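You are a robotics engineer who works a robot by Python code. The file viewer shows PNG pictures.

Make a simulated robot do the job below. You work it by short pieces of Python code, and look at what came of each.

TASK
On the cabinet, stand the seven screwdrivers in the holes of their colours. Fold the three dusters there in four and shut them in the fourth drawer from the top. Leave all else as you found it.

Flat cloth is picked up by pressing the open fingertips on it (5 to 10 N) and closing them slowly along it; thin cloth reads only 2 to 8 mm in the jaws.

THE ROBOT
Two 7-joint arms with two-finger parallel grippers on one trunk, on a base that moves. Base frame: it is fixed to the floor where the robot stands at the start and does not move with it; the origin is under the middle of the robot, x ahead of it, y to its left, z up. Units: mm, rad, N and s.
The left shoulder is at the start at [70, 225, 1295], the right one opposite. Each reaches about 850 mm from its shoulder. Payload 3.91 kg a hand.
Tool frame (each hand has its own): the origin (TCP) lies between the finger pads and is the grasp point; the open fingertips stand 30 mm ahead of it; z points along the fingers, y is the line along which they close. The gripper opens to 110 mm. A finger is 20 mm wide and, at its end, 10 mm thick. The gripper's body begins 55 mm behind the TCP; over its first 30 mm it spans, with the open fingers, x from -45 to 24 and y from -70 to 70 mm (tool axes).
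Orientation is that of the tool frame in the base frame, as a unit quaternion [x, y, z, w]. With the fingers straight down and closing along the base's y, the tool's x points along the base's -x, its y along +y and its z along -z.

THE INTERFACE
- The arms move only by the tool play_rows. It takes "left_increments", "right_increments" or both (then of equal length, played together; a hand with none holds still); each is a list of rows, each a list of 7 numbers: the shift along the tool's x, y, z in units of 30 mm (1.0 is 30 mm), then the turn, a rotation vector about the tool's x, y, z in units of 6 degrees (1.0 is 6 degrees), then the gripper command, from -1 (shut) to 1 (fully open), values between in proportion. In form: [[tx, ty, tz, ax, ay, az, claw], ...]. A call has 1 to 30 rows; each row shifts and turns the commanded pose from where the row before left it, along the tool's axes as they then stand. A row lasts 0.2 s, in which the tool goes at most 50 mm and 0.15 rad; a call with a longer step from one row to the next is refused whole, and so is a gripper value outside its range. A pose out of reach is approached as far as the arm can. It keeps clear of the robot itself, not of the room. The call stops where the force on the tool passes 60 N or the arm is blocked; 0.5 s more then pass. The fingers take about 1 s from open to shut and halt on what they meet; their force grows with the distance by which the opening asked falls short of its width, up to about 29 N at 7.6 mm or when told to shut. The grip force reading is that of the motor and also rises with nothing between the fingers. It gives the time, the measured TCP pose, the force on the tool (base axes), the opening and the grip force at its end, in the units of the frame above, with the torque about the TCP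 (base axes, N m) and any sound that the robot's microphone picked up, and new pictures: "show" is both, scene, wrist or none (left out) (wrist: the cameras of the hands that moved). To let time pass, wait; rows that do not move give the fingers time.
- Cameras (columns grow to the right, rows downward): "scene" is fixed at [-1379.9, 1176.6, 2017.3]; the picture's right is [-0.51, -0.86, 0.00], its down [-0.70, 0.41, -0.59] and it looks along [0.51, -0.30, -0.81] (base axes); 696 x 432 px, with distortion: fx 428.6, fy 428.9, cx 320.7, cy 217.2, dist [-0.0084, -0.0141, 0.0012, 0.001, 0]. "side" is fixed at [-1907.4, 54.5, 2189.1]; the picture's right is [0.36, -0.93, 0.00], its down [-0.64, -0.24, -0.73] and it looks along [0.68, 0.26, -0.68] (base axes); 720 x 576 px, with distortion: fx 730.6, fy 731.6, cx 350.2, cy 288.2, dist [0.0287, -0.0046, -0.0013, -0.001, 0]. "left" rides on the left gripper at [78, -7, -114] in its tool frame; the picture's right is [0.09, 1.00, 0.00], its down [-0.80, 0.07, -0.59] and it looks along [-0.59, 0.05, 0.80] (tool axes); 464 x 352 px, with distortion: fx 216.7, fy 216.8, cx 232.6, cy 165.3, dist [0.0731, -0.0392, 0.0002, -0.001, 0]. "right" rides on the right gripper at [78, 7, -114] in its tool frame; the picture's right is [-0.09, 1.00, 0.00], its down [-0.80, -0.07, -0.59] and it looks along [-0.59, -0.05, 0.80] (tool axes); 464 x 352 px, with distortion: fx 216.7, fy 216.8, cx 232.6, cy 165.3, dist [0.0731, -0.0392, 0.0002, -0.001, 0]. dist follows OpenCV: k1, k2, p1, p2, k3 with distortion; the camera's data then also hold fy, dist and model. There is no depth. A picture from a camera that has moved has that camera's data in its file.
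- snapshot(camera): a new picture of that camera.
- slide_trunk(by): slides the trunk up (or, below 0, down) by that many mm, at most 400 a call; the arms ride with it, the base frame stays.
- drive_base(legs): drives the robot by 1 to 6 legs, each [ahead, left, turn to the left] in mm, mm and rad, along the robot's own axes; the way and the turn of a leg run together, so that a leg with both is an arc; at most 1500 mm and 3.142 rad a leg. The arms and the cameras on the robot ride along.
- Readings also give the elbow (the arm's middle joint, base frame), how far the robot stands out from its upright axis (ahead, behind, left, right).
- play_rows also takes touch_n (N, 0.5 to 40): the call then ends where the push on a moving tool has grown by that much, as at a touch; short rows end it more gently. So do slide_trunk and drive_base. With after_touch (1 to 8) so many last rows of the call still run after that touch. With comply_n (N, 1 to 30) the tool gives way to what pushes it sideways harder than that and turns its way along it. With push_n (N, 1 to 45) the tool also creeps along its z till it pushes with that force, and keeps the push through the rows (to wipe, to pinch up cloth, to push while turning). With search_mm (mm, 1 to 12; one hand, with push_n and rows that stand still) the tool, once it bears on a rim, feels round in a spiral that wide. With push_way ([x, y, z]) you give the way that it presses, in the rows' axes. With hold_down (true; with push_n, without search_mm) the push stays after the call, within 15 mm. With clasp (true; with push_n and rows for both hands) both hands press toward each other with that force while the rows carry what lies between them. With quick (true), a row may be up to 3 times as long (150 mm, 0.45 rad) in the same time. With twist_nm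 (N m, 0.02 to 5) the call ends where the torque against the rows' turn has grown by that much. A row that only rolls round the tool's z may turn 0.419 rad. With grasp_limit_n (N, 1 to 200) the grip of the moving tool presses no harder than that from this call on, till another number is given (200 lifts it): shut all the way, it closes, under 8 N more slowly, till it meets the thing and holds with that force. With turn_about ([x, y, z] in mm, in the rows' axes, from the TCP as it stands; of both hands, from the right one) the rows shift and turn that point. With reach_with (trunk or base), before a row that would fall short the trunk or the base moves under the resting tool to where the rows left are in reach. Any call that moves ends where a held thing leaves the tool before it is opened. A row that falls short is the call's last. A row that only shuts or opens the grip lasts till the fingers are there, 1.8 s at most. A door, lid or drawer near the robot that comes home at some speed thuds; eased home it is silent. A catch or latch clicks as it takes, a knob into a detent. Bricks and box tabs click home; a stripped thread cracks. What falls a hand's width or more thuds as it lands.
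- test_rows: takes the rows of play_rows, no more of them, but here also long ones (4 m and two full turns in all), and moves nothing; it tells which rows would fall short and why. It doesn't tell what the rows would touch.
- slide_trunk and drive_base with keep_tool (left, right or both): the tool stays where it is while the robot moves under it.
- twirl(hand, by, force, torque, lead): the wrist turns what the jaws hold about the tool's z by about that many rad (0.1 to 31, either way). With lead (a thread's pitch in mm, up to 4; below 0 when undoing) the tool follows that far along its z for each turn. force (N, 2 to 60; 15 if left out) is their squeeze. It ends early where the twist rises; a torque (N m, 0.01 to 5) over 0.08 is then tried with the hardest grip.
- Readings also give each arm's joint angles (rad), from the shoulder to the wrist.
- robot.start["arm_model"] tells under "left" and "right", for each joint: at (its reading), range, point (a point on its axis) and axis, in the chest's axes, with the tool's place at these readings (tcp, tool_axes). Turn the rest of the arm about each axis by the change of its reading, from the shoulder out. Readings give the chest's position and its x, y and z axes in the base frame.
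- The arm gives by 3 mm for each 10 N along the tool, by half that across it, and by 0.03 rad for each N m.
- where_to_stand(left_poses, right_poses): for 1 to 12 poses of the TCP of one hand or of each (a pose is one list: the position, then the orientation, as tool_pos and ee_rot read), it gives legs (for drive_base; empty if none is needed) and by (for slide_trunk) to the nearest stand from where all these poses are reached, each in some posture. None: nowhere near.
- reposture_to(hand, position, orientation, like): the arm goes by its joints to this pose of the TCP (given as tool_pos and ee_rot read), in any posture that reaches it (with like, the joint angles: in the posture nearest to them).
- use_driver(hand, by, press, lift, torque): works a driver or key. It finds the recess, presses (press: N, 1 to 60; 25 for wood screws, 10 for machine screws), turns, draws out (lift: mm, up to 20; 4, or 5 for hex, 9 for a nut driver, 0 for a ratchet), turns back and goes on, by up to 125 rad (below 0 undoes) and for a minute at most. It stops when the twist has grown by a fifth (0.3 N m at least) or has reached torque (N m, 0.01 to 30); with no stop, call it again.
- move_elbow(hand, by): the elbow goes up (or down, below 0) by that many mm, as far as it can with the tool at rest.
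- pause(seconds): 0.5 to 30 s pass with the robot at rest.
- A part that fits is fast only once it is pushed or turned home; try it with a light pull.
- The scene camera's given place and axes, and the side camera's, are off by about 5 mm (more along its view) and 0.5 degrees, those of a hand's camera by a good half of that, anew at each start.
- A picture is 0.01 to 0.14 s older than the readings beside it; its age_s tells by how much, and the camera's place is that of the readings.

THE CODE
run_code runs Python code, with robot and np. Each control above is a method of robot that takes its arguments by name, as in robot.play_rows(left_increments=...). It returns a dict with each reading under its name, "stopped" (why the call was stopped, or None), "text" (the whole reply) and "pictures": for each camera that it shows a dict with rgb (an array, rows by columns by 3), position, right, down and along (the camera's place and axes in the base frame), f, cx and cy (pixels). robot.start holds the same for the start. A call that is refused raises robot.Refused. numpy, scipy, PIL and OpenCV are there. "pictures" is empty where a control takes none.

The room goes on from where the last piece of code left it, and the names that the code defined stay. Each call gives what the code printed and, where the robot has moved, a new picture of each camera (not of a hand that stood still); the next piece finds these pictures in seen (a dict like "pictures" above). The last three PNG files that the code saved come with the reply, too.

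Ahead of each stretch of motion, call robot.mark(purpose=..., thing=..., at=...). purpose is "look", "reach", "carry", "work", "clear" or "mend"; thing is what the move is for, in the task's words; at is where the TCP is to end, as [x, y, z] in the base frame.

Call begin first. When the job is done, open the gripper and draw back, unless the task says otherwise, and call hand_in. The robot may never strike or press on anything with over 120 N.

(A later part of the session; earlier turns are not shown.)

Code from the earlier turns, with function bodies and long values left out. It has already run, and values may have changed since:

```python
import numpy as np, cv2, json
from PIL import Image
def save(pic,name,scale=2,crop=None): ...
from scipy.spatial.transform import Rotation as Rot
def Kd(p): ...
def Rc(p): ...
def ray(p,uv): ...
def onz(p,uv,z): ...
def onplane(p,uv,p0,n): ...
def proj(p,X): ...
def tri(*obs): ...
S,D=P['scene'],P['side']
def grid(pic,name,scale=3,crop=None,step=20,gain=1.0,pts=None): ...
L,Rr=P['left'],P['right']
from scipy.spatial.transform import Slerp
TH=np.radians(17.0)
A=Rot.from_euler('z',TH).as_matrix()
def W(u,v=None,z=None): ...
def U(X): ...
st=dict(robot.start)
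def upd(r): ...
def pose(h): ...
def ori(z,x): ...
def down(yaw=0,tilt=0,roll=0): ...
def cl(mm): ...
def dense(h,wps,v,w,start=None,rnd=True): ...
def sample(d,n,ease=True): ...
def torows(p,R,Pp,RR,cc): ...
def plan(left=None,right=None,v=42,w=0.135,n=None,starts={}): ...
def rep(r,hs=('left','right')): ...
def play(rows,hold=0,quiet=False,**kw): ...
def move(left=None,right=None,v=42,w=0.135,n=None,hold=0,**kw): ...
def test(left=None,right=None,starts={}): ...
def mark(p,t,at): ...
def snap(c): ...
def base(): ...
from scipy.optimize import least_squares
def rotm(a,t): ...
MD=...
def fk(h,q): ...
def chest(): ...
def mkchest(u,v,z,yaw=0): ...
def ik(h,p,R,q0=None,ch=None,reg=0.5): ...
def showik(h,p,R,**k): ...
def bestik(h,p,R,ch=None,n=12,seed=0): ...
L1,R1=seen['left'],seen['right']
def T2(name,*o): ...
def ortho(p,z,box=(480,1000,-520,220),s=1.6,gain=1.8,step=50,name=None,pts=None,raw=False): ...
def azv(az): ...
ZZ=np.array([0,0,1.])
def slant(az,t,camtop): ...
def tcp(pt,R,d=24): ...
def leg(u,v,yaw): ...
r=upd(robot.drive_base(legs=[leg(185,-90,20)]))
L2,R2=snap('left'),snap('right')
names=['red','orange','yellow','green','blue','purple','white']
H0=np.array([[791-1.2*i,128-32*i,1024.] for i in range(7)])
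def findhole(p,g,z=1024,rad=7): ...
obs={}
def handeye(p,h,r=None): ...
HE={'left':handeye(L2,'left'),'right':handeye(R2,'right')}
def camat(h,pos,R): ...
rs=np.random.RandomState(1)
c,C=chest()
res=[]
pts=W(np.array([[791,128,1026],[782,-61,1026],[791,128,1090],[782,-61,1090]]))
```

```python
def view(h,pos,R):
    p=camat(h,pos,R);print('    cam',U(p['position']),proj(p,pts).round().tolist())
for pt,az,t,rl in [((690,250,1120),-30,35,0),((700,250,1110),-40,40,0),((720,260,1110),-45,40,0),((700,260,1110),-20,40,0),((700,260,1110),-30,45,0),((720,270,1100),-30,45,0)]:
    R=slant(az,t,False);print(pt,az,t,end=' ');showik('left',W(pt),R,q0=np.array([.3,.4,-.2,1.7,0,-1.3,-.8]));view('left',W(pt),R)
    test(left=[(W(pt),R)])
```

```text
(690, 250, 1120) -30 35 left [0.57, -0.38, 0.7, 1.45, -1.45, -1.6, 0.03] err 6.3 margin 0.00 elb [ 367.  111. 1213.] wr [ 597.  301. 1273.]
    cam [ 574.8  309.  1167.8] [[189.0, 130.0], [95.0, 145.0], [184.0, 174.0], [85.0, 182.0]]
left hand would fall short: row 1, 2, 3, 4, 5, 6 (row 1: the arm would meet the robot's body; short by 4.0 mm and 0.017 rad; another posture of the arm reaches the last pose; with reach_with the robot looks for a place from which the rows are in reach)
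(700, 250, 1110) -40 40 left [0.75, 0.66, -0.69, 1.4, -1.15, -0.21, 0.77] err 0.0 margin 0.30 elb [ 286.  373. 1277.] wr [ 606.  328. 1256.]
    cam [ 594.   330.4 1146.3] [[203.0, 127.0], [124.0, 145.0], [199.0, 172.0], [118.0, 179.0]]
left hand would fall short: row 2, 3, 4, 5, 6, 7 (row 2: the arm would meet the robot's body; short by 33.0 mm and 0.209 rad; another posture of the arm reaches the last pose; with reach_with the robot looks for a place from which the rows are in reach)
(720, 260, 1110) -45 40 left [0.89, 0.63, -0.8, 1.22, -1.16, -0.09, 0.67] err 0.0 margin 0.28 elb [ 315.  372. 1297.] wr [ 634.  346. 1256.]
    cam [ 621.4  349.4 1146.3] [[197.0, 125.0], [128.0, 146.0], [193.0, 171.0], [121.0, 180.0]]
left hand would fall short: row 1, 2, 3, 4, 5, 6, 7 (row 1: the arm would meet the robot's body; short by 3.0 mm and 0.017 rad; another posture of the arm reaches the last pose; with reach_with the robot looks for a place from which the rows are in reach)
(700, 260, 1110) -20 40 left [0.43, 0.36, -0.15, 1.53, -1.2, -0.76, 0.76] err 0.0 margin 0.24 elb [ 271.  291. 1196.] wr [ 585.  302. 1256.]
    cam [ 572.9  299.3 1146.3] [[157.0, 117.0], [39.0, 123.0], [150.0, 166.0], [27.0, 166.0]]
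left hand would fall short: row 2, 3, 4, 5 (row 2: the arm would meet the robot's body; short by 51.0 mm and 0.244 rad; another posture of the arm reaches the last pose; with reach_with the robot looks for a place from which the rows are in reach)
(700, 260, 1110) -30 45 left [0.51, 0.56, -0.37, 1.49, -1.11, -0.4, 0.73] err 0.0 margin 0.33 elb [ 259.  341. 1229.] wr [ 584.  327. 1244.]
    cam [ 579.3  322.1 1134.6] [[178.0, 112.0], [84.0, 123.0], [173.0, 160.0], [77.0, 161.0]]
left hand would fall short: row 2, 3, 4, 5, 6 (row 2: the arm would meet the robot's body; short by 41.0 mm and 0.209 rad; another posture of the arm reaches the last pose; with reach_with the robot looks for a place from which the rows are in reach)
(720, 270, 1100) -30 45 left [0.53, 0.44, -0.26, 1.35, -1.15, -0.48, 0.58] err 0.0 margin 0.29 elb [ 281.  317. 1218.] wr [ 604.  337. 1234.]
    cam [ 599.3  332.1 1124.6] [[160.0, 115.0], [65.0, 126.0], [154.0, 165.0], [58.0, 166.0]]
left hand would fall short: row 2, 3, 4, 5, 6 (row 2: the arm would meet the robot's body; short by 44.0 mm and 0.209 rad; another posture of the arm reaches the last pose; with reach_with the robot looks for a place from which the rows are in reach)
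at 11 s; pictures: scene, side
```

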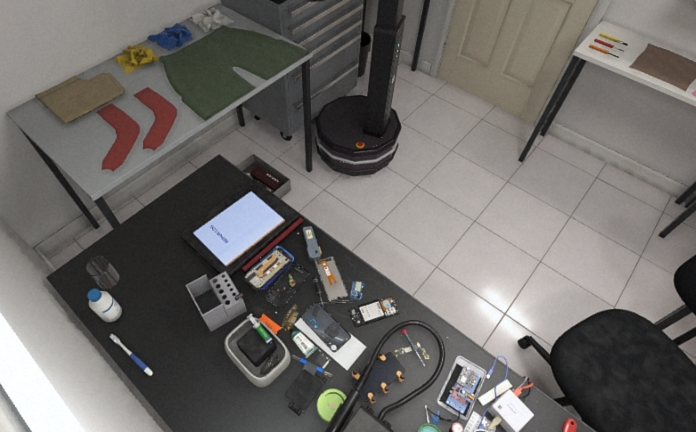

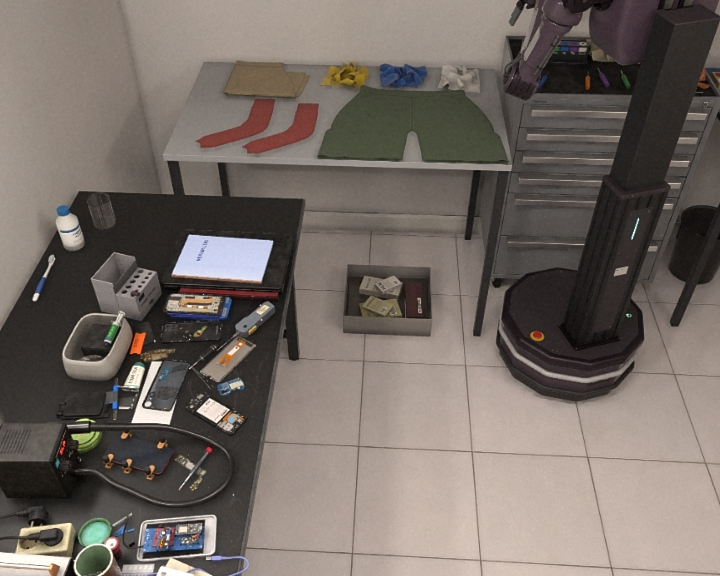

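```python
def test(left=None,right=None,v=60,w=0.2):
    rows=plan(left,right,v=v,w=w)
    n=len(next(iter(rows.values())))
    if n>30: rows=plan(left,right,v=v*n/28,w=w*n/28)
    r=robot.test_rows(**rows);print(len(next(iter(rows.values()))),r['text']);return r
OBS=(W(700,245,1105),slant(-28,48,False));view('left',*OBS)
Lp=[(W(650,260,1190),slant(18,50,False)),OBS]
red_b,red_t=np.array([864.5,-26,971]),np.array([910,92,971])
a=(red_t-red_b);az=np.degrees(np.arctan2(a[1],a[0]));a/=np.linalg.norm(a);print(az)
Rg=slant(az,25,False);g=red_b+a*38
pre=W(g+[-6,-14,100])-Rg.apply([0,0,24])
test(left=Lp,right=[(pre,Rg,cl(45))])
test(right=[(pre,Rg,cl(45)),(W(g)-Rg.apply([0,0,24]),Rg)])
```

```text
cam [ 576.3  303.4 1122.5] [[183.0, 107.0], [80.0, 115.0], [178.0, 157.0], [75.0, 156.0]]
68.91369893853157
8 every row is in reach
7 every row is in reach
at 11 s; pictures: scene, side
```

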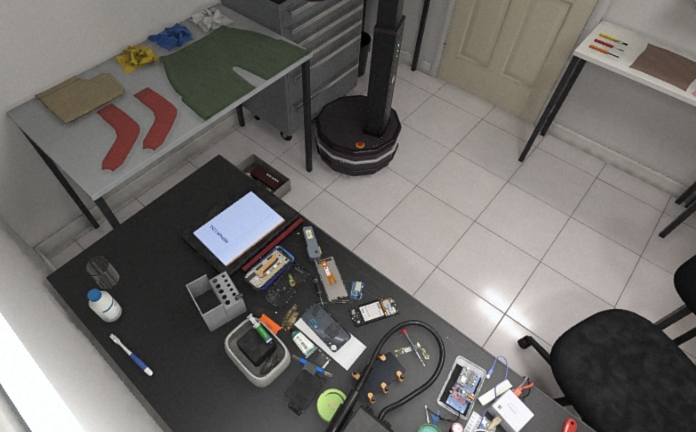

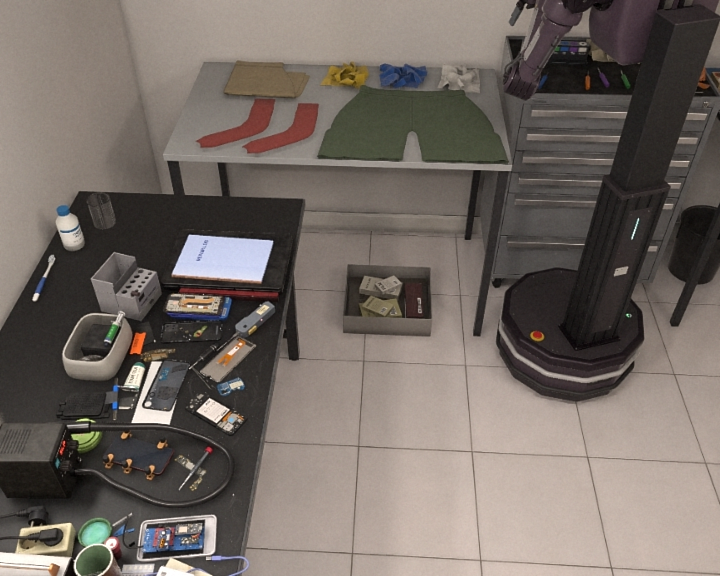

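```python
gp=W(g)-Rg.apply([0,0,24]);pre=gp-Rg.apply([0,0,75])
mark('reach','red screwdriver',gp)
r=move(left=[(Lp[0][0],Lp[0][1],cl(30)),(OBS[0],OBS[1],cl(14))],right=[(pre+[0,0,50]+W(-25,0,0),Rg,cl(45)),(pre,Rg,cl(45))])
L3,R3=snap('left'),snap('right')
grid(L3,'a.png',3,(0,0,464,200),gain=1.8);grid(R3,'b.png',3,(0,0,464,200),gain=1.8)
ortho(R3,971,(780,980,-120,200),3.5,step=20,name='c.png')
print(st['chest position'])
```

```text
t=13.7 stop=None
 left: U=[ 699.   244.8 1105.3] z=[0.66, -0.35, -0.67] x=[-0.59, 0.32, -0.74] F=[ 1.5  1.  -3. ] open=14.1 grip=0.0 q=[0.37, -0.09, 0.38, 1.48, -1.37, -1.0, 0.23] elb=[ 300.  173. 1172.]
 right: U=[ 862.1  -30.2 1061.2] z=[0.15, 0.4, -0.91] x=[-0.33, -0.84, -0.42] F=[-0.4  0.4  0.3] open=44.8 grip=0.0 q=[1.33, 0.58, -1.64, 1.07, -0.9, 0.08, 1.2] elb=[ 618. -327. 1381.] 
  left joints allow a turn about the tool's z of: [4.014, -0.349] | right joints allow a turn about the tool's z of: [4.014, -4.712]
[208.7, -26.4, 1443.9]
at 14 s; pictures: scene, right, left, side, a.png, b.png, c.png
```

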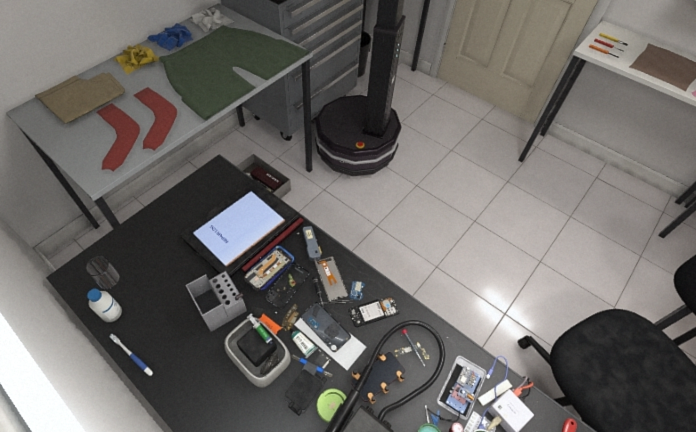

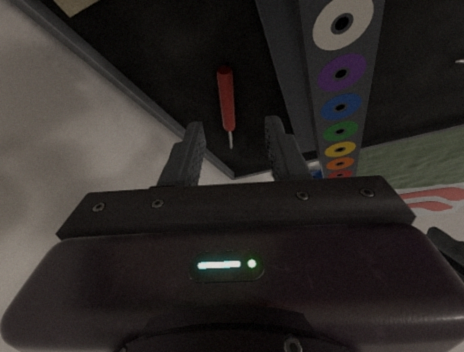

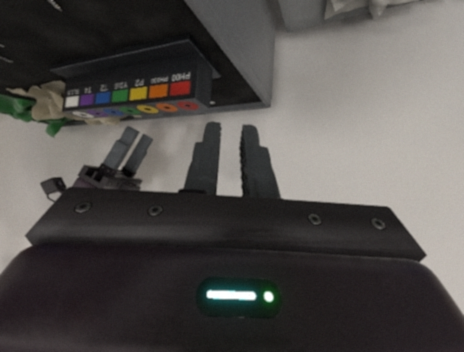

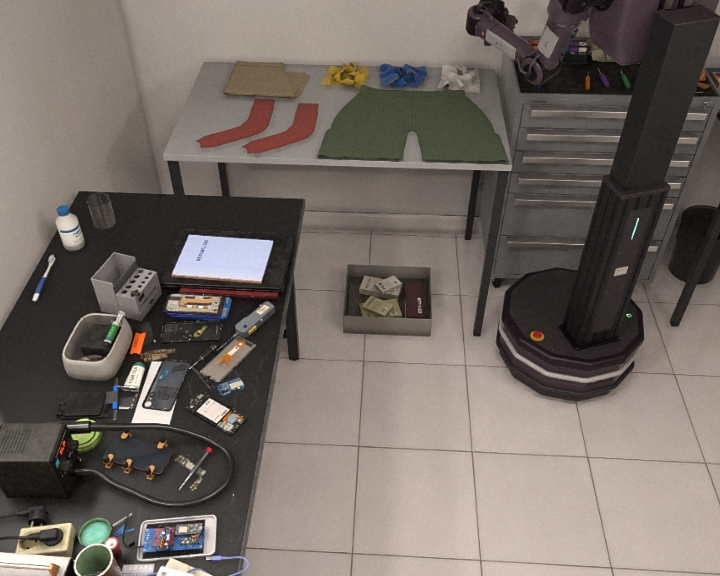

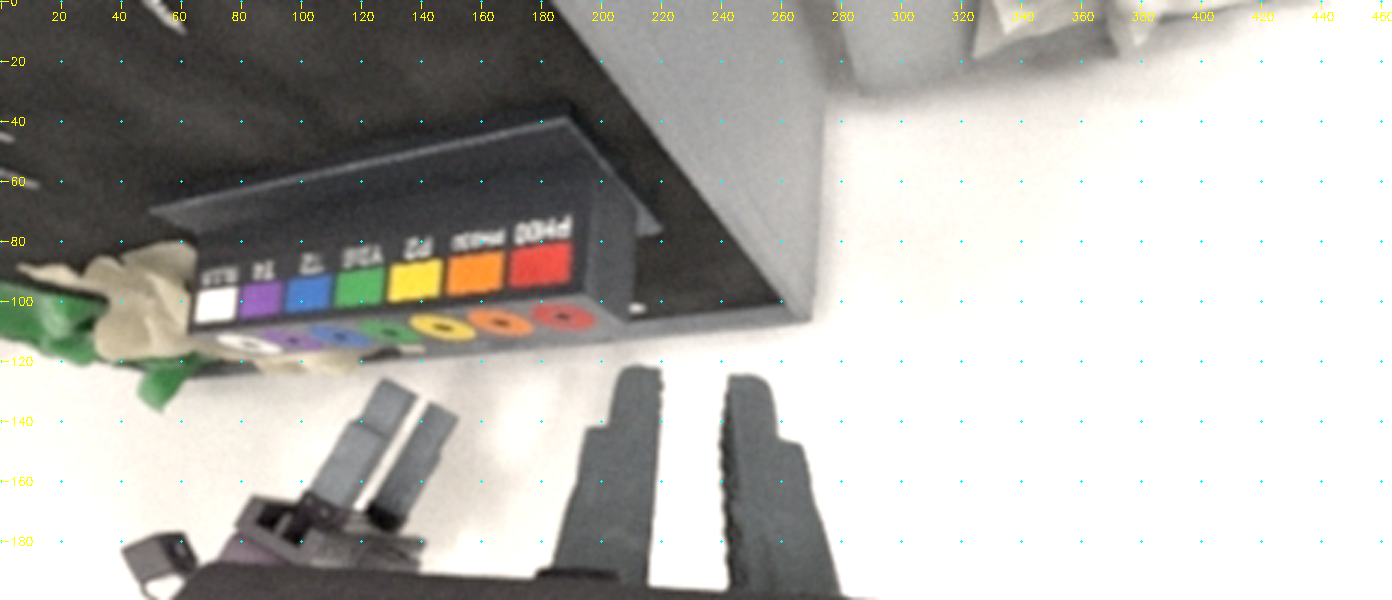

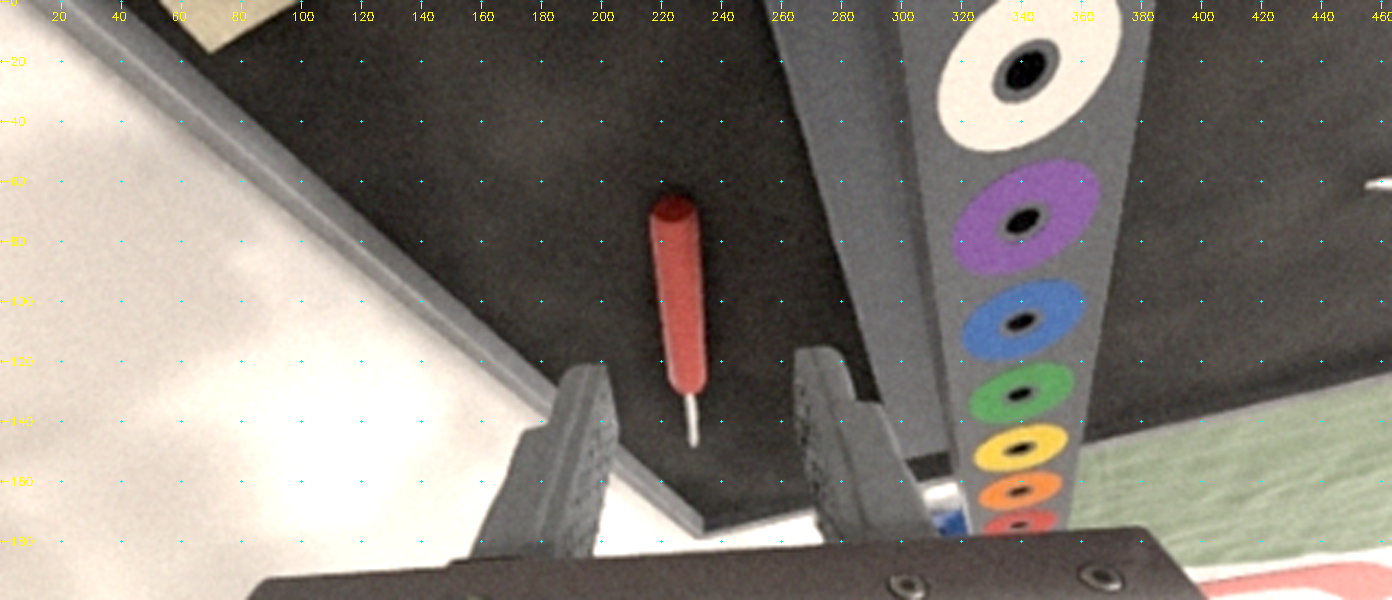

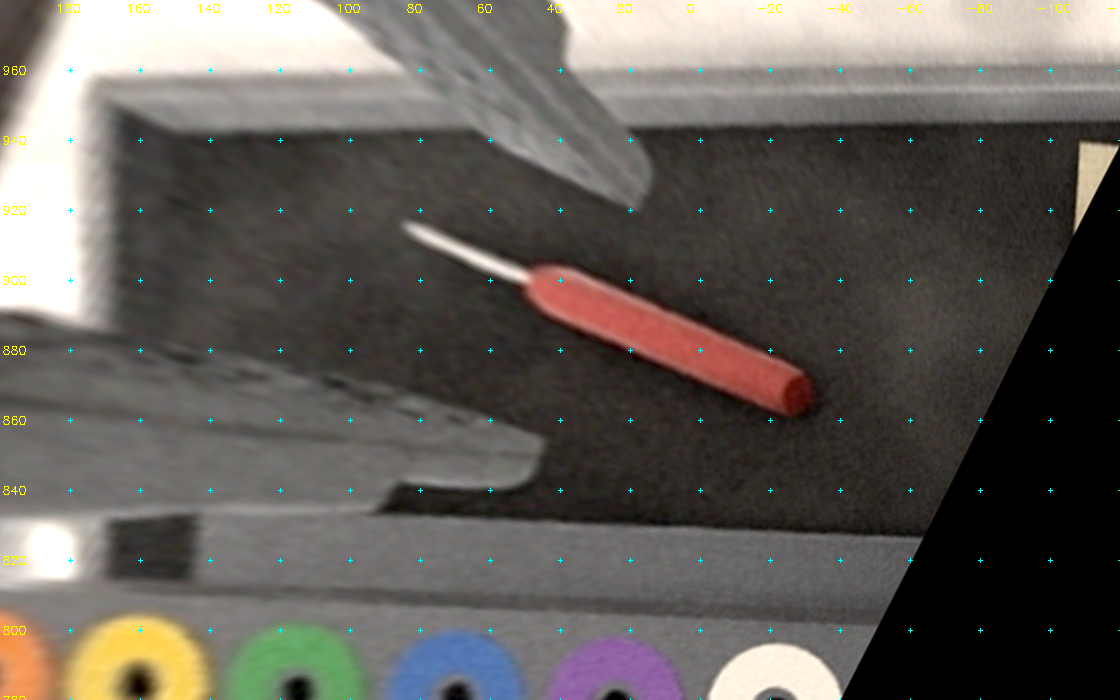

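```python
def findring(p,g,z=1026):
    g=np.array([g[0],g[1],z],float)
    for it in range(6):
        im,UU,VV=ortho(p,z,(g[0]-18,g[0]+18,g[1]-18,g[1]+18),3,raw=True);im=im.astype(float)
        du,dv=UU-g[0],VV-g[1];rr=np.hypot(du,dv)
        col=np.median(im[(rr>7.5)&(rr<11)],0);bg=np.median(im[(rr>16.5)&(np.abs(du)<16)&(np.abs(du)>9)],0)
        d=col-bg;m=np.clip((im-bg)@d/(d@d),0,1);m=np.clip((m-0.2)/0.6,0,1);m[rr<10]=1;m[rr>15.8]=0
        g[0]+=1.3*(m*du).sum()/m.sum();g[1]+=1.3*(m*dv).sum()/m.sum()
    return g
H0=np.array([[790.7-1.45*i,127.8-31.6*i,1026.] for i in range(7)])
views=[]  # (cam, pic, stance, {point:uv})
def addview(cam,p,stance,idx,extra={},f=findring,sig=0.3):
    o={}
    for i in idx:
        g=f(p,findhole(p,H0[i],1026));o['h%d'%i]=(proj(p,W(g)),sig)
    for k,v in extra.items():o[k]=(np.array(v,float),0.7)
    views.append((cam,p,stance,o));print(cam,[np.round(U(onz(p,o['h%d'%i][0],1026))[:2],1).tolist() for i in idx])
addview('left',L1,0,range(7),dict(yt=(112.3,94),gt=(149,107.3),pt=(185.5,110),ot=(201,103.5),bt=(266.5,102.3)))
addview('right',R1,0,range(1,7),dict(yt=(279.3,88),gt=(308.7,95.7),pt=(346.7,93),ot=(370.7,80.7),bt=(451,66.5)))
addview('left',L2,1,range(5));addview('right',R2,1,range(7),dict(rt=(259.3,99.7),rn=(247.5,88.3)))
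addview('left',L3,1,range(7),dict(rt=(214.5,102.5),bt=(60.5,10.5)),f=lambda p,g:g,sig=0.5);addview('right',R3,1,range(1,6),dict(rt=(230.5,148),rn=(229.2,130)))
def corr(p,d):
    q=dict(p);M=Rc(p);q['position']=np.array(p['position'])+M@d[:3];M=M@Rot.from_rotvec(d[3:6]).as_matrix()
    q['right'],q['down'],q['along']=M.T;return q
fing=[]  # (cam, tool point, uv)
def BA(verbose=True):
    global CAL,HOLE,PT
    keys=sorted({k for v in views for k in v[3]});keys=[k for k in keys if sum(k in v[3] for v in views)>1]
    X0=np.array([tri(*[(v[1],v[3][k][0]) for v in views if k in v[3]])[0] for k in keys])
    nv=len(views)
    def f(x):
        cal={'left':x[:6],'right':x[6:12]};pv=x[15:15+6*nv].reshape(-1,6);X=x[15+6*nv:].reshape(-1,3);out=[]
        for j,(cam,p,s,o) in enumerate(views):
            q=corr(p,cal[cam]+pv[j]);ks=[k for k in o if k in keys];Y=X[[keys.index(k) for k in ks]]
            if s==0: Y=Y@Rot.from_euler('z',x[14]).as_matrix().T+[x[12],x[13],0]
            out.append(((np.atleast_2d(proj(q,Y))-np.array([o[k][0] for k in ks]))/np.array([o[k][1] for k in ks])[:,None]).ravel())
        for cam,Xt,uv in fing:
            q=corr(camat(cam,np.zeros(3),Rot.identity()),cal[cam]);out.append((proj(q,Xt)-uv)/1.0)
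        sg=np.array([2,2,2.5,.004,.004,.004])
        out+=[x[:6]/sg,x[6:12]/sg,x[12:15]/[1.5,1.5,.002],(pv/np.array([.5,.5,.5,.001,.001,.001])).ravel()]
        hz=X[[keys.index('h%d'%i) for i in range(7)]];out+=[(hz[:,2]-hz[:,2].mean())/0.2,(np.diff(hz,2,axis=0)/0.15).ravel()]
        return np.concatenate(out)
    x0=np.r_[np.zeros(15+6*nv),X0.ravel()];s=least_squares(f,x0,loss='soft_l1',x_scale=np.r_[np.tile([1,1,1,.003,.003,.003],2),1,1,.002,np.tile([1,1,1,.003,.003,.003],nv),np.ones(X0.size)],max_nfev=25)
    x=s.x;CAL={'left':x[:6],'right':x[6:12]};PT=dict(zip(keys,U(x[15+6*nv:].reshape(-1,3))));HOLE=np.array([PT['h%d'%i] for i in range(7)])
    sd=np.sqrt(np.diag(np.linalg.inv(s.jac.T@s.jac)))
    if verbose:
        print('cost',s.cost,len(s.fun));print({k:(v[:3].round(1).tolist(),np.degrees(v[3:]).round(2).tolist()) for k,v in CAL.items()},x[12:14],np.degrees(x[14]));print(PT);print('sd',sd[:3],sd[6:9],sd[15+6*nv:].reshape(-1,3)[keys.index('h3')])
BA()
for cam,op in(('right',44.8),('right',109.8),('left',14.1),('left',109.8)):
    q=corr(camat(cam,np.zeros(3),Rot.identity()),CAL[cam]);print(cam,op,proj(q,[[10,-op/2,30],[10,op/2,30],[-10,-op/2,30],[-10,op/2,30]]).tolist())
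```

```text
left [[789.6, 127.4], [788.7, 96.2], [787.8, 64.1], [785.3, 32.1], [784.3, 0.6], [783.2, -31.0], [782.3, -63.3]]
right [[786.1, 94.1], [784.6, 62.5], [782.8, 30.8], [780.9, -0.8], [779.5, -31.5], [777.5, -63.8]]
left [[793.7, 127.9], [792.6, 96.0], [791.3, 64.0], [789.9, 32.0], [788.6, -0.0]]
right [[790.6, 128.2], [789.4, 97.0], [788.2, 65.7], [786.8, 34.5], [785.5, 3.3], [784.2, -27.8], [782.9, -59.0]]
left [[787.3, 135.6], [786.5, 103.7], [784.9, 72.1], [784.4, 39.8], [782.6, 8.3], [781.1, -23.6], [780.4, -56.2]]
right [[763.8, 105.6], [794.1, 58.4], [792.8, 28.4], [791.5, -1.5], [790.2, -31.5]]
cost 121.93100680123501 179
{'left': ([0.4, -0.8, 3.9], [-0.03, 0.35, 0.12]), 'right': ([-0.2, 1.4, -3.0], [-0.37, -0.12, -0.28])} [-0.  -0.3] -0.045475344725990796
{'bt': array([685.4,  64.2, 966.4]), 'gt': array([ 708. , -189.6,  967.6]), 'h0': array([ 795.4,  132.8, 1022.9]), 'h1': array([ 794.1,  100.9, 1022.9]), 'h2': array([ 792.9,   69. , 1022.9]), 'h3': array([ 791.6,   37. , 1022.9]), 'h4': array([ 790.3,    5.1, 1022.9]), 'h5': array([ 789. ,  -26.8, 1022.9]), 'h6': array([ 787.6,  -58.8, 1022.9]), 'ot': array([692.4, -73.7, 966.9]), 'pt': array([ 715.9, -111.6,  967.1]), 'rn': array([905.3,  57.2, 965.4]), 'rt': array([922.6,  96.5, 965.1]), 'yt': array([ 674.2, -252.3,  965.7])}
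sd [1.4 1.8 1.9] [1.2 1.9 1.8] [0.9 1.2 1.8]
right 44.8 [[202.82381091285527, 123.17367874480631], [263.6620910310138, 118.51099779238808], [207.09228424903813, 146.23808596888543], [263.6013478068861, 142.24965000296294]]
right 109.8 [[159.39513643410544, 126.2301132377587], [309.48935469537685, 114.71567591846063], [166.7328224259589, 148.9712695313707], [306.0644949746276, 139.13274386324974]]
left 14.1 [[221.48349228861, 123.0822071833263], [241.54038566885438, 124.69726639787888], [219.95592150082499, 147.4748145684145], [238.54046345876532, 148.84181106007185]]
left 109.8 [[150.9488872427164, 117.06173827916692], [308.5112018182367, 129.76160477048583], [154.7589630852925, 142.55726518125243], [300.6298254261653, 153.29091208551336]]
at 14 s; pictures: none, as the robot has not moved
```

```python
views[5][3].pop('h1')
e=1.1
fing[:]=[('right',[10,-22.4-e,30],(201,121)),('right',[10,22.4+e,30],(264.5,115.5)),('right',[10,-54.9-e,30],(157.5,124.5)),('right',[10,54.9+e,30],(311,112.5)),('right',[-10,-54.9-e,30],(164.5,146)),('right',[-10,54.9+e,30],(308,137)),
('left',[10,-7-e,30],(220,122)),('left',[10,7+e,30],(242.5,124.5)),('left',[10,-54.9-e,30],(150,116.5)),('left',[10,54.9+e,30],(310,130)),('left',[-10,-54.9-e,30],(152.5,140.5))]
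BA()
def C_(p,cam): return corr(p,CAL[cam])
for cam,p,s,o in views:
    q=C_(p,cam);print(cam,{k:(proj(q,W(PT[k]))-v[0]).round(1).tolist() for k,v in o.items()})
```

```text
cost 11.2997158349915 199
{'left': ([0.3, -0.4, 3.6], [-0.12, 0.42, 0.04]), 'right': ([-0.2, 3.1, -2.4], [-0.32, -0.0, -0.33])} [-0.2 -0.4] -0.04132030924691154
{'bt': array([685.7,  64.7, 967.6]), 'gt': array([ 707.8, -189.3,  969.6]), 'h0': array([ 795.5,  133.4, 1024.1]), 'h1': array([ 794.3,  101.5, 1024.1]), 'h2': array([ 793.1,   69.6, 1024.1]), 'h3': array([ 791.8,   37.6, 1024.1]), 'h4': array([ 790.5,    5.7, 1024.1]), 'h5': array([ 789.3,  -26.2, 1024.1]), 'h6': array([ 788. ,  -58.1, 1024.1]), 'ot': array([692.9, -73.2, 968.2]), 'pt': array([ 716.4, -111.1,  968.4]), 'rn': array([905.1,  57.8, 966.7]), 'rt': array([922.4,  97.3, 966.3]), 'yt': array([ 675.1, -251.7,  967. ])}
sd [0.6 0.6 1. ] [0.5 0.6 0.9] [0.6 0.6 0.7]
left {'h0': [0.4, 0.2], 'h1': [0.3, 0.2], 'h2': [0.4, 0.1], 'h3': [0.5, 0.4], 'h4': [0.4, 0.3], 'h5': [0.4, 0.3], 'h6': [0.5, 0.2], 'yt': [0.6, 0.1], 'gt': [0.2, 0.0], 'pt': [0.5, 0.8], 'ot': [0.5, 0.2], 'bt': [0.3, 0.3]}
right {'h1': [0.3, -0.1], 'h2': [0.4, -0.2], 'h3': [0.4, -0.1], 'h4': [0.4, -0.0], 'h5': [0.1, -0.1], 'h6': [0.5, -0.0], 'yt': [0.4, 0.3], 'gt': [0.4, 0.3], 'pt': [0.3, -0.4], 'ot': [0.4, 0.1], 'bt': [0.4, -0.5]}
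left {'h0': [0.1, 0.2], 'h1': [0.1, 0.1], 'h2': [0.1, 0.1], 'h3': [0.1, 0.2], 'h4': [0.1, 0.2]}
right {'h0': [-0.1, 0.1], 'h1': [-0.1, 0.1], 'h2': [-0.0, 0.1], 'h3': [-0.0, 0.1], 'h4': [-0.0, 0.1], 'h5': [0.0, 0.0], 'h6': [-0.0, 0.0], 'rt': [-0.5, 0.3], 'rn': [-0.0, 0.5]}
left {'h0': [-0.0, 0.1], 'h1': [-0.0, -0.2], 'h2': [0.1, -0.1], 'h3': [-0.0, -0.4], 'h4': [0.1, -0.2], 'h5': [0.2, -0.2], 'h6': [0.2, -0.4], 'rt': [-0.0, -0.6], 'bt': [0.2, -0.1]}
right {'h2': [0.3, -0.0], 'h3': [0.3, -0.0], 'h4': [0.3, -0.2], 'h5': [0.3, -0.4], 'rt': [0.3, 0.2], 'rn': [0.2, -0.3]}
at 14 s; pictures: none, as the robot has not moved
```

```python
b=T2('butt',(C_(R3,'right'),(224,69)),(C_(R2,'right'),(218.8,60.5)))
red_b=U(onz(C_(R3,'right'),(224,69),967));red_t=U(onz(C_(R3,'right'),(230.5,148),967));print(red_b,red_t,np.linalg.norm(red_t-red_b))
a=red_t-red_b;az=np.degrees(np.arctan2(a[1],a[0]));a/=np.linalg.norm(a);print(az)
def grasp_pose(butt,a,s,t,camtop,zs,clear=1.0):
    az=np.degrees(np.arctan2(a[1],a[0]));R=slant(az,t,camtop);tt=np.radians(t)
    ztcp=zs+clear+30*np.cos(tt)+10*np.sin(tt);g=butt+a*s
    d=(ztcp-g[2])/np.cos(tt)
    return W(g)-R.apply([0,0,d]),R,d
gp,Rg,d=grasp_pose(red_b,a,40,25,False,959.5,0);print(U(gp),d)
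mark('reach','red screwdriver',gp)
r=move(right=[(gp+[0,0,8],Rg,cl(36))],v=25)
r=move(right=[(gp+[0,0,-3],Rg,cl(36))],v=2.5,touch_n=5)
```

```text
butt [871.2 -21.7 966.4] [0.3 0.3]
[870.8 -22.4 967. ] [922.1  95.7 967. ] 128.82984207063987
66.50830118558922
[882.3   4.1 990.9] 26.38774218933131
t=14.9 stop=None
 right: U=[884.1   4.7 998.8] z=[0.17, 0.38, -0.91] x=[-0.36, -0.83, -0.42] F=[ 1.1 -0.9 -0.9] open=35.7 grip=0.1 q=[1.24, 0.31, -1.68, 0.65, -0.8, 0.15, 1.14] elb=[ 612. -249. 1348.] 
  right joints allow a turn about the tool's z of: [4.363, -4.887]
t=16.6 stop=stopped in row 6 (right hand): the force on the tool changed by as much as was asked; the commanded pose now lies on the row's line, as far along as the tool got
 right: U=[883.3   4.  991.2] z=[0.17, 0.39, -0.9] x=[-0.36, -0.83, -0.43] F=[-0.6  0.5  2. ] open=35.7 grip=0.1 q=[1.23, 0.3, -1.67, 0.63, -0.78, 0.17, 1.13] elb=[ 610. -247. 1343.] 
  right joints allow a turn about the tool's z of: [4.363, -4.887] | stopped in row 6 (right hand): the force on the tool changed by as much as was asked; the commanded pose now lies on the row's line, as far along as the tool got
at 17 s; pictures: scene, right, side
```

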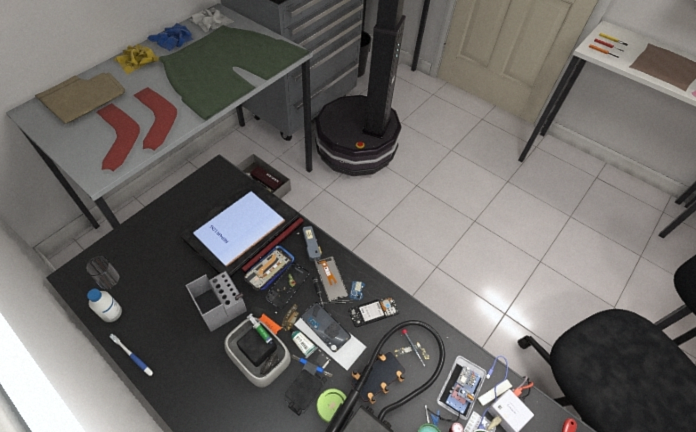

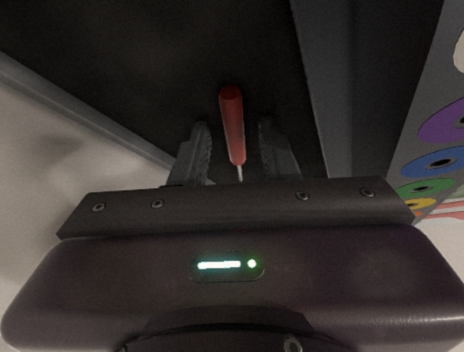

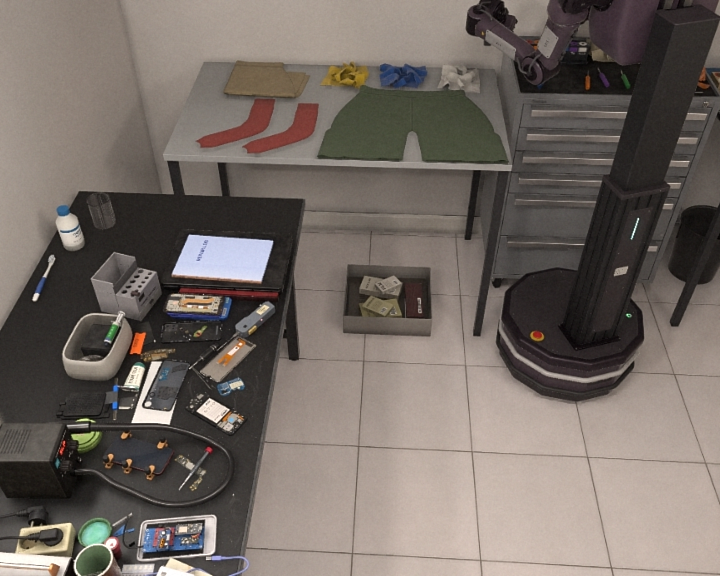

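```python
ZS=959.8
p,R=pose('right')
r=play({'right_increments':[[*(R.inv().apply([0,0,1.0])/30),0,0,0,cl(24)],[0,0,0,0,0,0,-1]]})
p,R=pose('right')
def inhand(h,butt,tip):
    p,R=pose(h);b=R.inv().apply(W(butt)-p);t=R.inv().apply(W(tip)-p);print('in hand',b,t);b[1]=t[1]=0;return b,t
IH=inhand('right',red_b,red_t)
def ins_pose(IH,hole,az,h):
    "pose with the screwdriver upright, tip h above the hole; tool z leans toward az"
    b,t=IH;a=(t-b)/np.linalg.norm(t-b);e=np.array([0,0,1.])-a*a[2];e/=np.linalg.norm(e)
    Mt=np.array([a,e,np.cross(a,e)]).T;aw=-ZZ;ew=W(azv(az));Mw=np.array([aw,ew,np.cross(aw,ew)]).T
    R=Rot.from_matrix(Mw@Mt.T);return W(hole+[0,0,h])-R.apply(t),R
HP=np.array([[x,y,z] for x in(-45,24) for y in(-70,70) for z in(-55,-85)]+[[100,y,z] for y in(-22,22) for z in(-100,-135)]+[[x,y,30] for x in(-10,10) for y in(-20,20)]+[[x,y,-190] for x in(-45,45) for y in(-45,45)],float)
def trace(h,wps,extra=None,every=2,start=None):
    d=dense(h,wps,42,.135,start);n=int(np.ceil(d[0][-1]))+1;Pp,RR,_=sample(d,n)
    for i in list(range(0,n-1,every))+[n-1]:
        X=U(RR[i].apply(HP)+Pp[i]);lo=X[np.argmin(X[:,2])]
        s=f"{i} tcp {U(Pp[i]).round()} low {lo.round()} umax {X[:,0].max():.0f} vmax {X[:,1].max():.0f}"
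        if extra is not None: s+=' obj '+str(U(RR[i].apply(np.array(extra))+Pp[i]).round().tolist())
        print(s)
ip,iR=ins_pose(IH,HOLE[0],35,14)
def mid(Ra,Rb,s): return Slerp([0,1],Rot.concatenate([Ra,Rb]))(s)
print(np.degrees((iR*R.inv()).magnitude()),U(ip))
wp=[(p+W(-5,0,75),R),(W(820,40,1150),mid(R,iR,.4)),(ip+[0,0,15],mid(R,iR,.9)),(ip,iR)]
trace('right',wp,IH);test(right=wp)
```

```text
t=18.6 stop=None
 right: U=[882.    3.1 993.1] z=[0.17, 0.39, -0.9] x=[-0.36, -0.83, -0.43] F=[-0.3  1.4  0.2] open=12.9 grip=29.0 q=[1.23, 0.32, -1.67, 0.66, -0.79, 0.16, 1.13] elb=[ 611. -252. 1344.] 
  right joints allow a turn about the tool's z of: [4.363, -4.887]
in hand [36.3  0.2 11.7] [-80.2   0.1  66.7]
157.87480840547744 [ 774.1  118.4 1139.1]
0 tcp [ 881.    3. 1013.] low [901.  -1. 982.] umax 952 vmax 47 obj [[870.0, -22.0, 987.0], [921.0, 96.0, 987.0]]
2 tcp [ 873.    6. 1074.] low [ 857.   15. 1042.] umax 941 vmax 49 obj [[864.0, -21.0, 1049.0], [909.0, 100.0, 1046.0]]
4 tcp [ 859.   15. 1094.] low [ 847.   17. 1058.] umax 915 vmax 51 obj [[860.0, -16.0, 1071.0], [883.0, 110.0, 1059.0]]
6 tcp [ 846.   23. 1113.] low [ 839.   20. 1076.] umax 895 vmax 57 obj [[855.0, -9.0, 1095.0], [858.0, 117.0, 1070.0]]
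8 tcp [ 832.   32. 1132.] low [ 832.   24. 1096.] umax 875 vmax 81 obj [[849.0, 0.0, 1120.0], [835.0, 122.0, 1079.0]]
10 tcp [ 819.   41. 1150.] low [ 816.   47. 1113.] umax 854 vmax 102 obj [[843.0, 12.0, 1144.0], [815.0, 124.0, 1086.0]]
12 tcp [ 811.   56. 1151.] low [ 812.   57. 1113.] umax 845 vmax 123 obj [[840.0, 32.0, 1152.0], [802.0, 129.0, 1077.0]]
14 tcp [ 802.   71. 1152.] low [ 809.   68. 1115.] umax 835 vmax 139 obj [[834.0, 53.0, 1160.0], [792.0, 133.0, 1068.0]]
16 tcp [ 793.   86. 1152.] low [ 806.   81. 1118.] umax 823 vmax 150 obj [[827.0, 75.0, 1167.0], [786.0, 136.0, 1061.0]]
18 tcp [ 784.  101. 1153.] low [ 804.   94. 1122.] umax 816 vmax 155 obj [[817.0, 98.0, 1174.0], [784.0, 139.0, 1056.0]]
20 tcp [ 776.  116. 1154.] low [ 800.  110. 1126.] umax 811 vmax 157 obj [[804.0, 121.0, 1179.0], [783.0, 142.0, 1053.0]]
22 tcp [ 774.  118. 1143.] low [ 803.  115. 1120.] umax 811 vmax 155 obj [[797.0, 132.0, 1170.0], [793.0, 136.0, 1041.0]]
23 tcp [ 774.  118. 1139.] low [ 781.  148. 1117.] umax 811 vmax 153 obj [[795.0, 133.0, 1167.0], [795.0, 133.0, 1038.0]]
17 every row is in reach
at 19 s; pictures: scene, right, side
```

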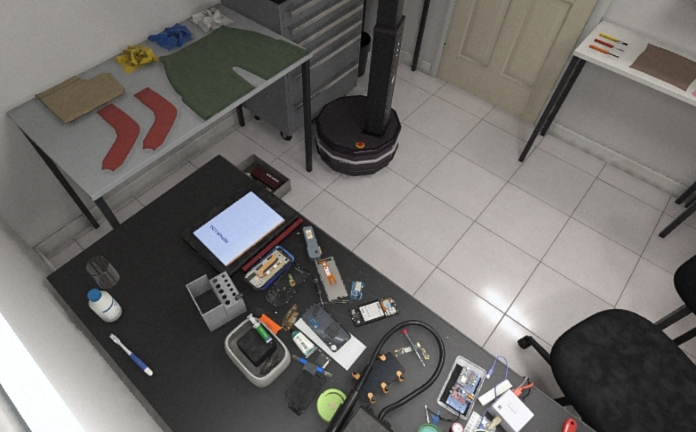

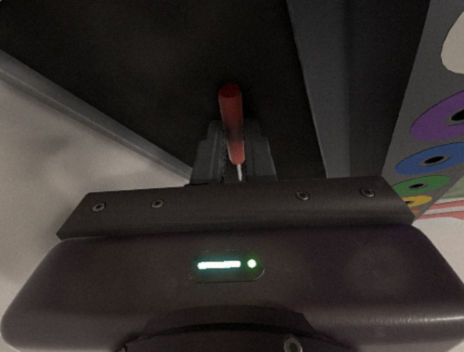

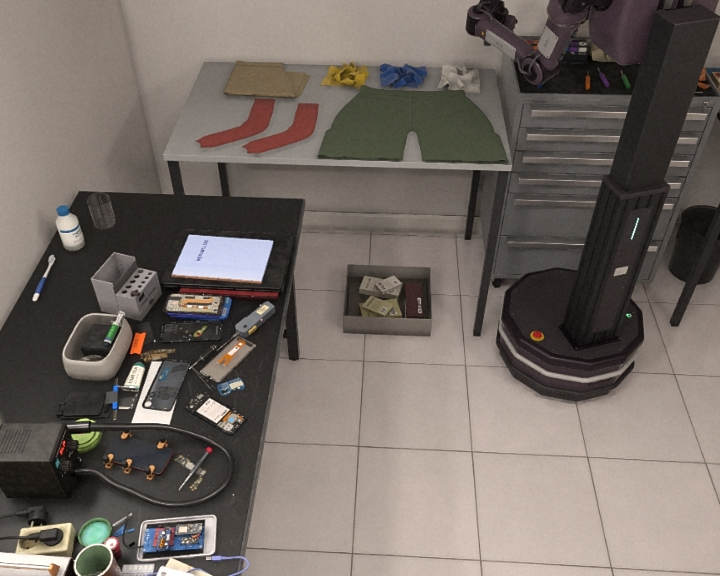

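```python
mark('carry','red screwdriver',ip)
r=move(right=wp)
def zoom(p,cam,X,half=45,scale=7,pts=None,gain=1.8):
    q=C_(p,cam);c=proj(q,W(X));x0=int(np.clip(c[0]-half,0,464-2*half));y0=int(np.clip(c[1]-half,0,352-2*half))
    grid(p,'t.png',scale,(x0,y0,x0+2*half,y0+2*half),step=10,gain=gain,pts=None if pts is None else proj(q,W(np.array(pts))))
    return np.array(Image.open('t.png'))
def check(k,IH):
    global LL,RR_
    LL,RR_=snap('left'),snap('right');p,R=pose('right');b,t=[U(p+R.apply(x)) for x in IH];a=(t-b)/np.linalg.norm(t-b)
    pts=[t,t-a*43,b,HOLE[k]];print('tip',t,'hole',HOLE[k],'uvL',proj(C_(LL,'left'),W(np.array(pts))).tolist(),'uvR',proj(C_(RR_,'right'),W(np.array(pts))).tolist())
    im=np.hstack([zoom(LL,'left',t+[0,0,15],pts=pts),zoom(RR_,'right',t+[0,0,15],pts=pts)])
    import os;os.remove('t.png');Image.fromarray(im).save('a.png')
check(0,IH)
```

```text
t=24.4 stop=None
 right: U=[ 774.3  119.3 1139.7] z=[0.74, 0.51, -0.43] x=[0.35, 0.24, 0.9] F=[ 1.   0.8 -1.7] open=12.9 grip=28.3 q=[1.79, 0.19, -2.45, 1.67, -0.15, -0.88, -0.63] elb=[ 619. -218. 1494.] 
  right joints allow a turn about the tool's z of: [5.934, -2.443]
tip [ 795.7  134.1 1038.7] hole [ 795.5  133.4 1024.1] uvL [[185.82176488245102, 116.99122753085518], [183.03960635592927, 150.77924627528677], [176.6653150893074, 221.43498103862436], [186.2353203367352, 105.6757102606525]] uvR [[238.6859764786439, 179.14406168029902], [236.33205013134918, 160.43526027209694], [227.42906345220572, 89.59240420742321], [239.6847477970444, 184.6002883090534]]
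at 24 s; pictures: scene, right, side, a.png
```

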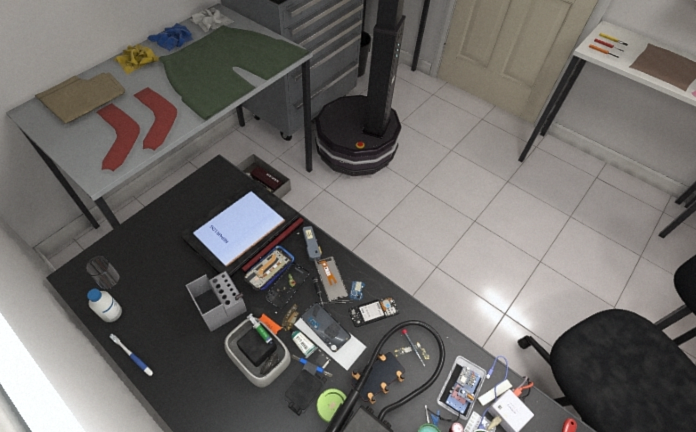

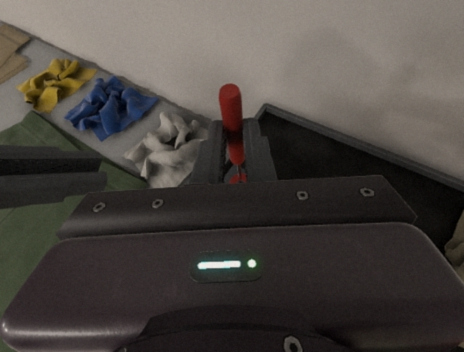

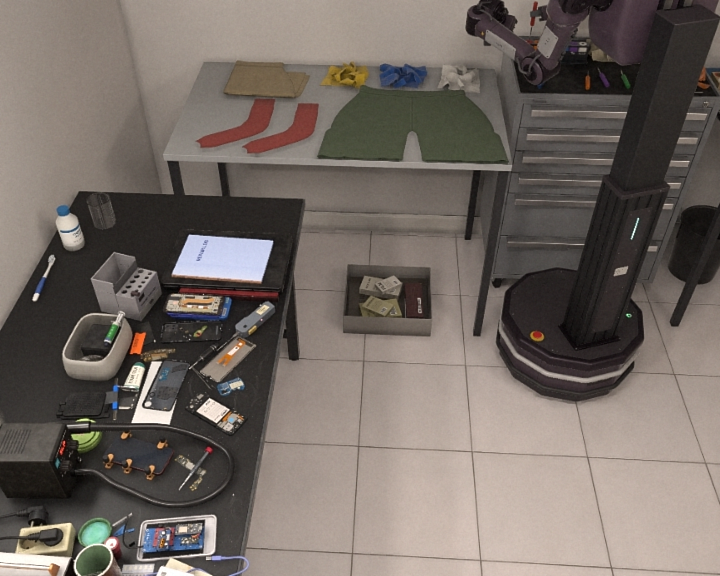

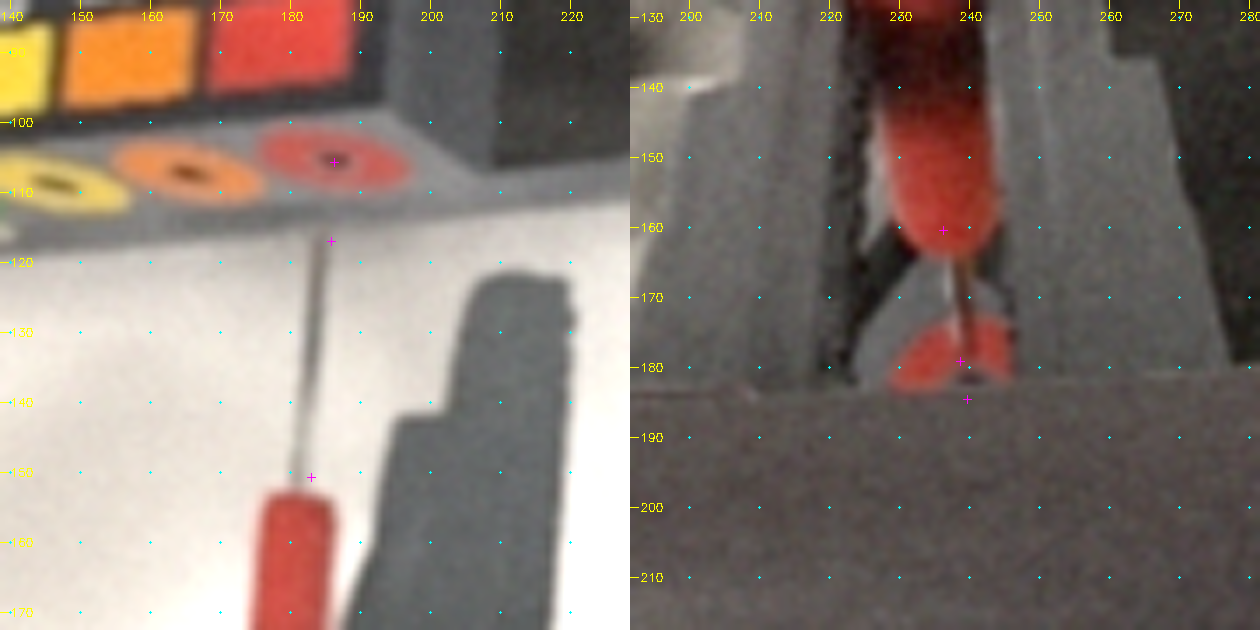

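```python
def insert(k,tip,shaft=45):
    p,R=pose('right');d=HOLE[k]-tip;print('corr',d)
    p1=p+W(d+[0,0,5]);end=p1-[0,0,5+shaft+3];mark('carry',names[k]+' screwdriver',end)
    r=move(right=[(p1,R,None,5),(p1-[0,0,12],R,None,3),(end,R,None,5)],touch_n=6)
    print('depth',(p1[2]-5)-pose('right')[0][2]);return r
tip=T2('tip',(C_(LL,'left'),(184,116.3)),(C_(RR_,'right'),(239.7,179)))
r=insert(0,tip)
check(0,IH)
```

```text
tip [ 795.6  132.4 1038.3] [1.1 1.1]
corr [ -0.1   1.  -14.2]
t=28.0 stop=None
 right: U=[ 773.9  120.5 1078. ] z=[0.74, 0.52, -0.43] x=[0.35, 0.24, 0.9] F=[ 1.8 -0.2  0.5] open=12.9 grip=29.0 q=[1.44, 0.33, -2.25, 1.52, 0.14, -0.88, -1.16] elb=[ 624. -255. 1393.] 
  right joints allow a turn about the tool's z of: [5.061, -2.269]
depth 47.45922106751618
tip [795.5 135.4 977. ] hole [ 795.5  133.4 1024.1] uvL [[190.42674501940604, 69.15631649297741], [187.81893473761463, 102.17240079653138], [182.0463417213859, 169.95717784473433], [186.27219931566236, 105.44684092110904]] uvR [[238.34620236351176, 179.00861805555883], [235.95837498665136, 160.3202654990216], [226.91908427991413, 89.5184457120078], [237.53528514746588, 159.13098340340835]]
at 28 s; pictures: scene, right, side, a.png
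```

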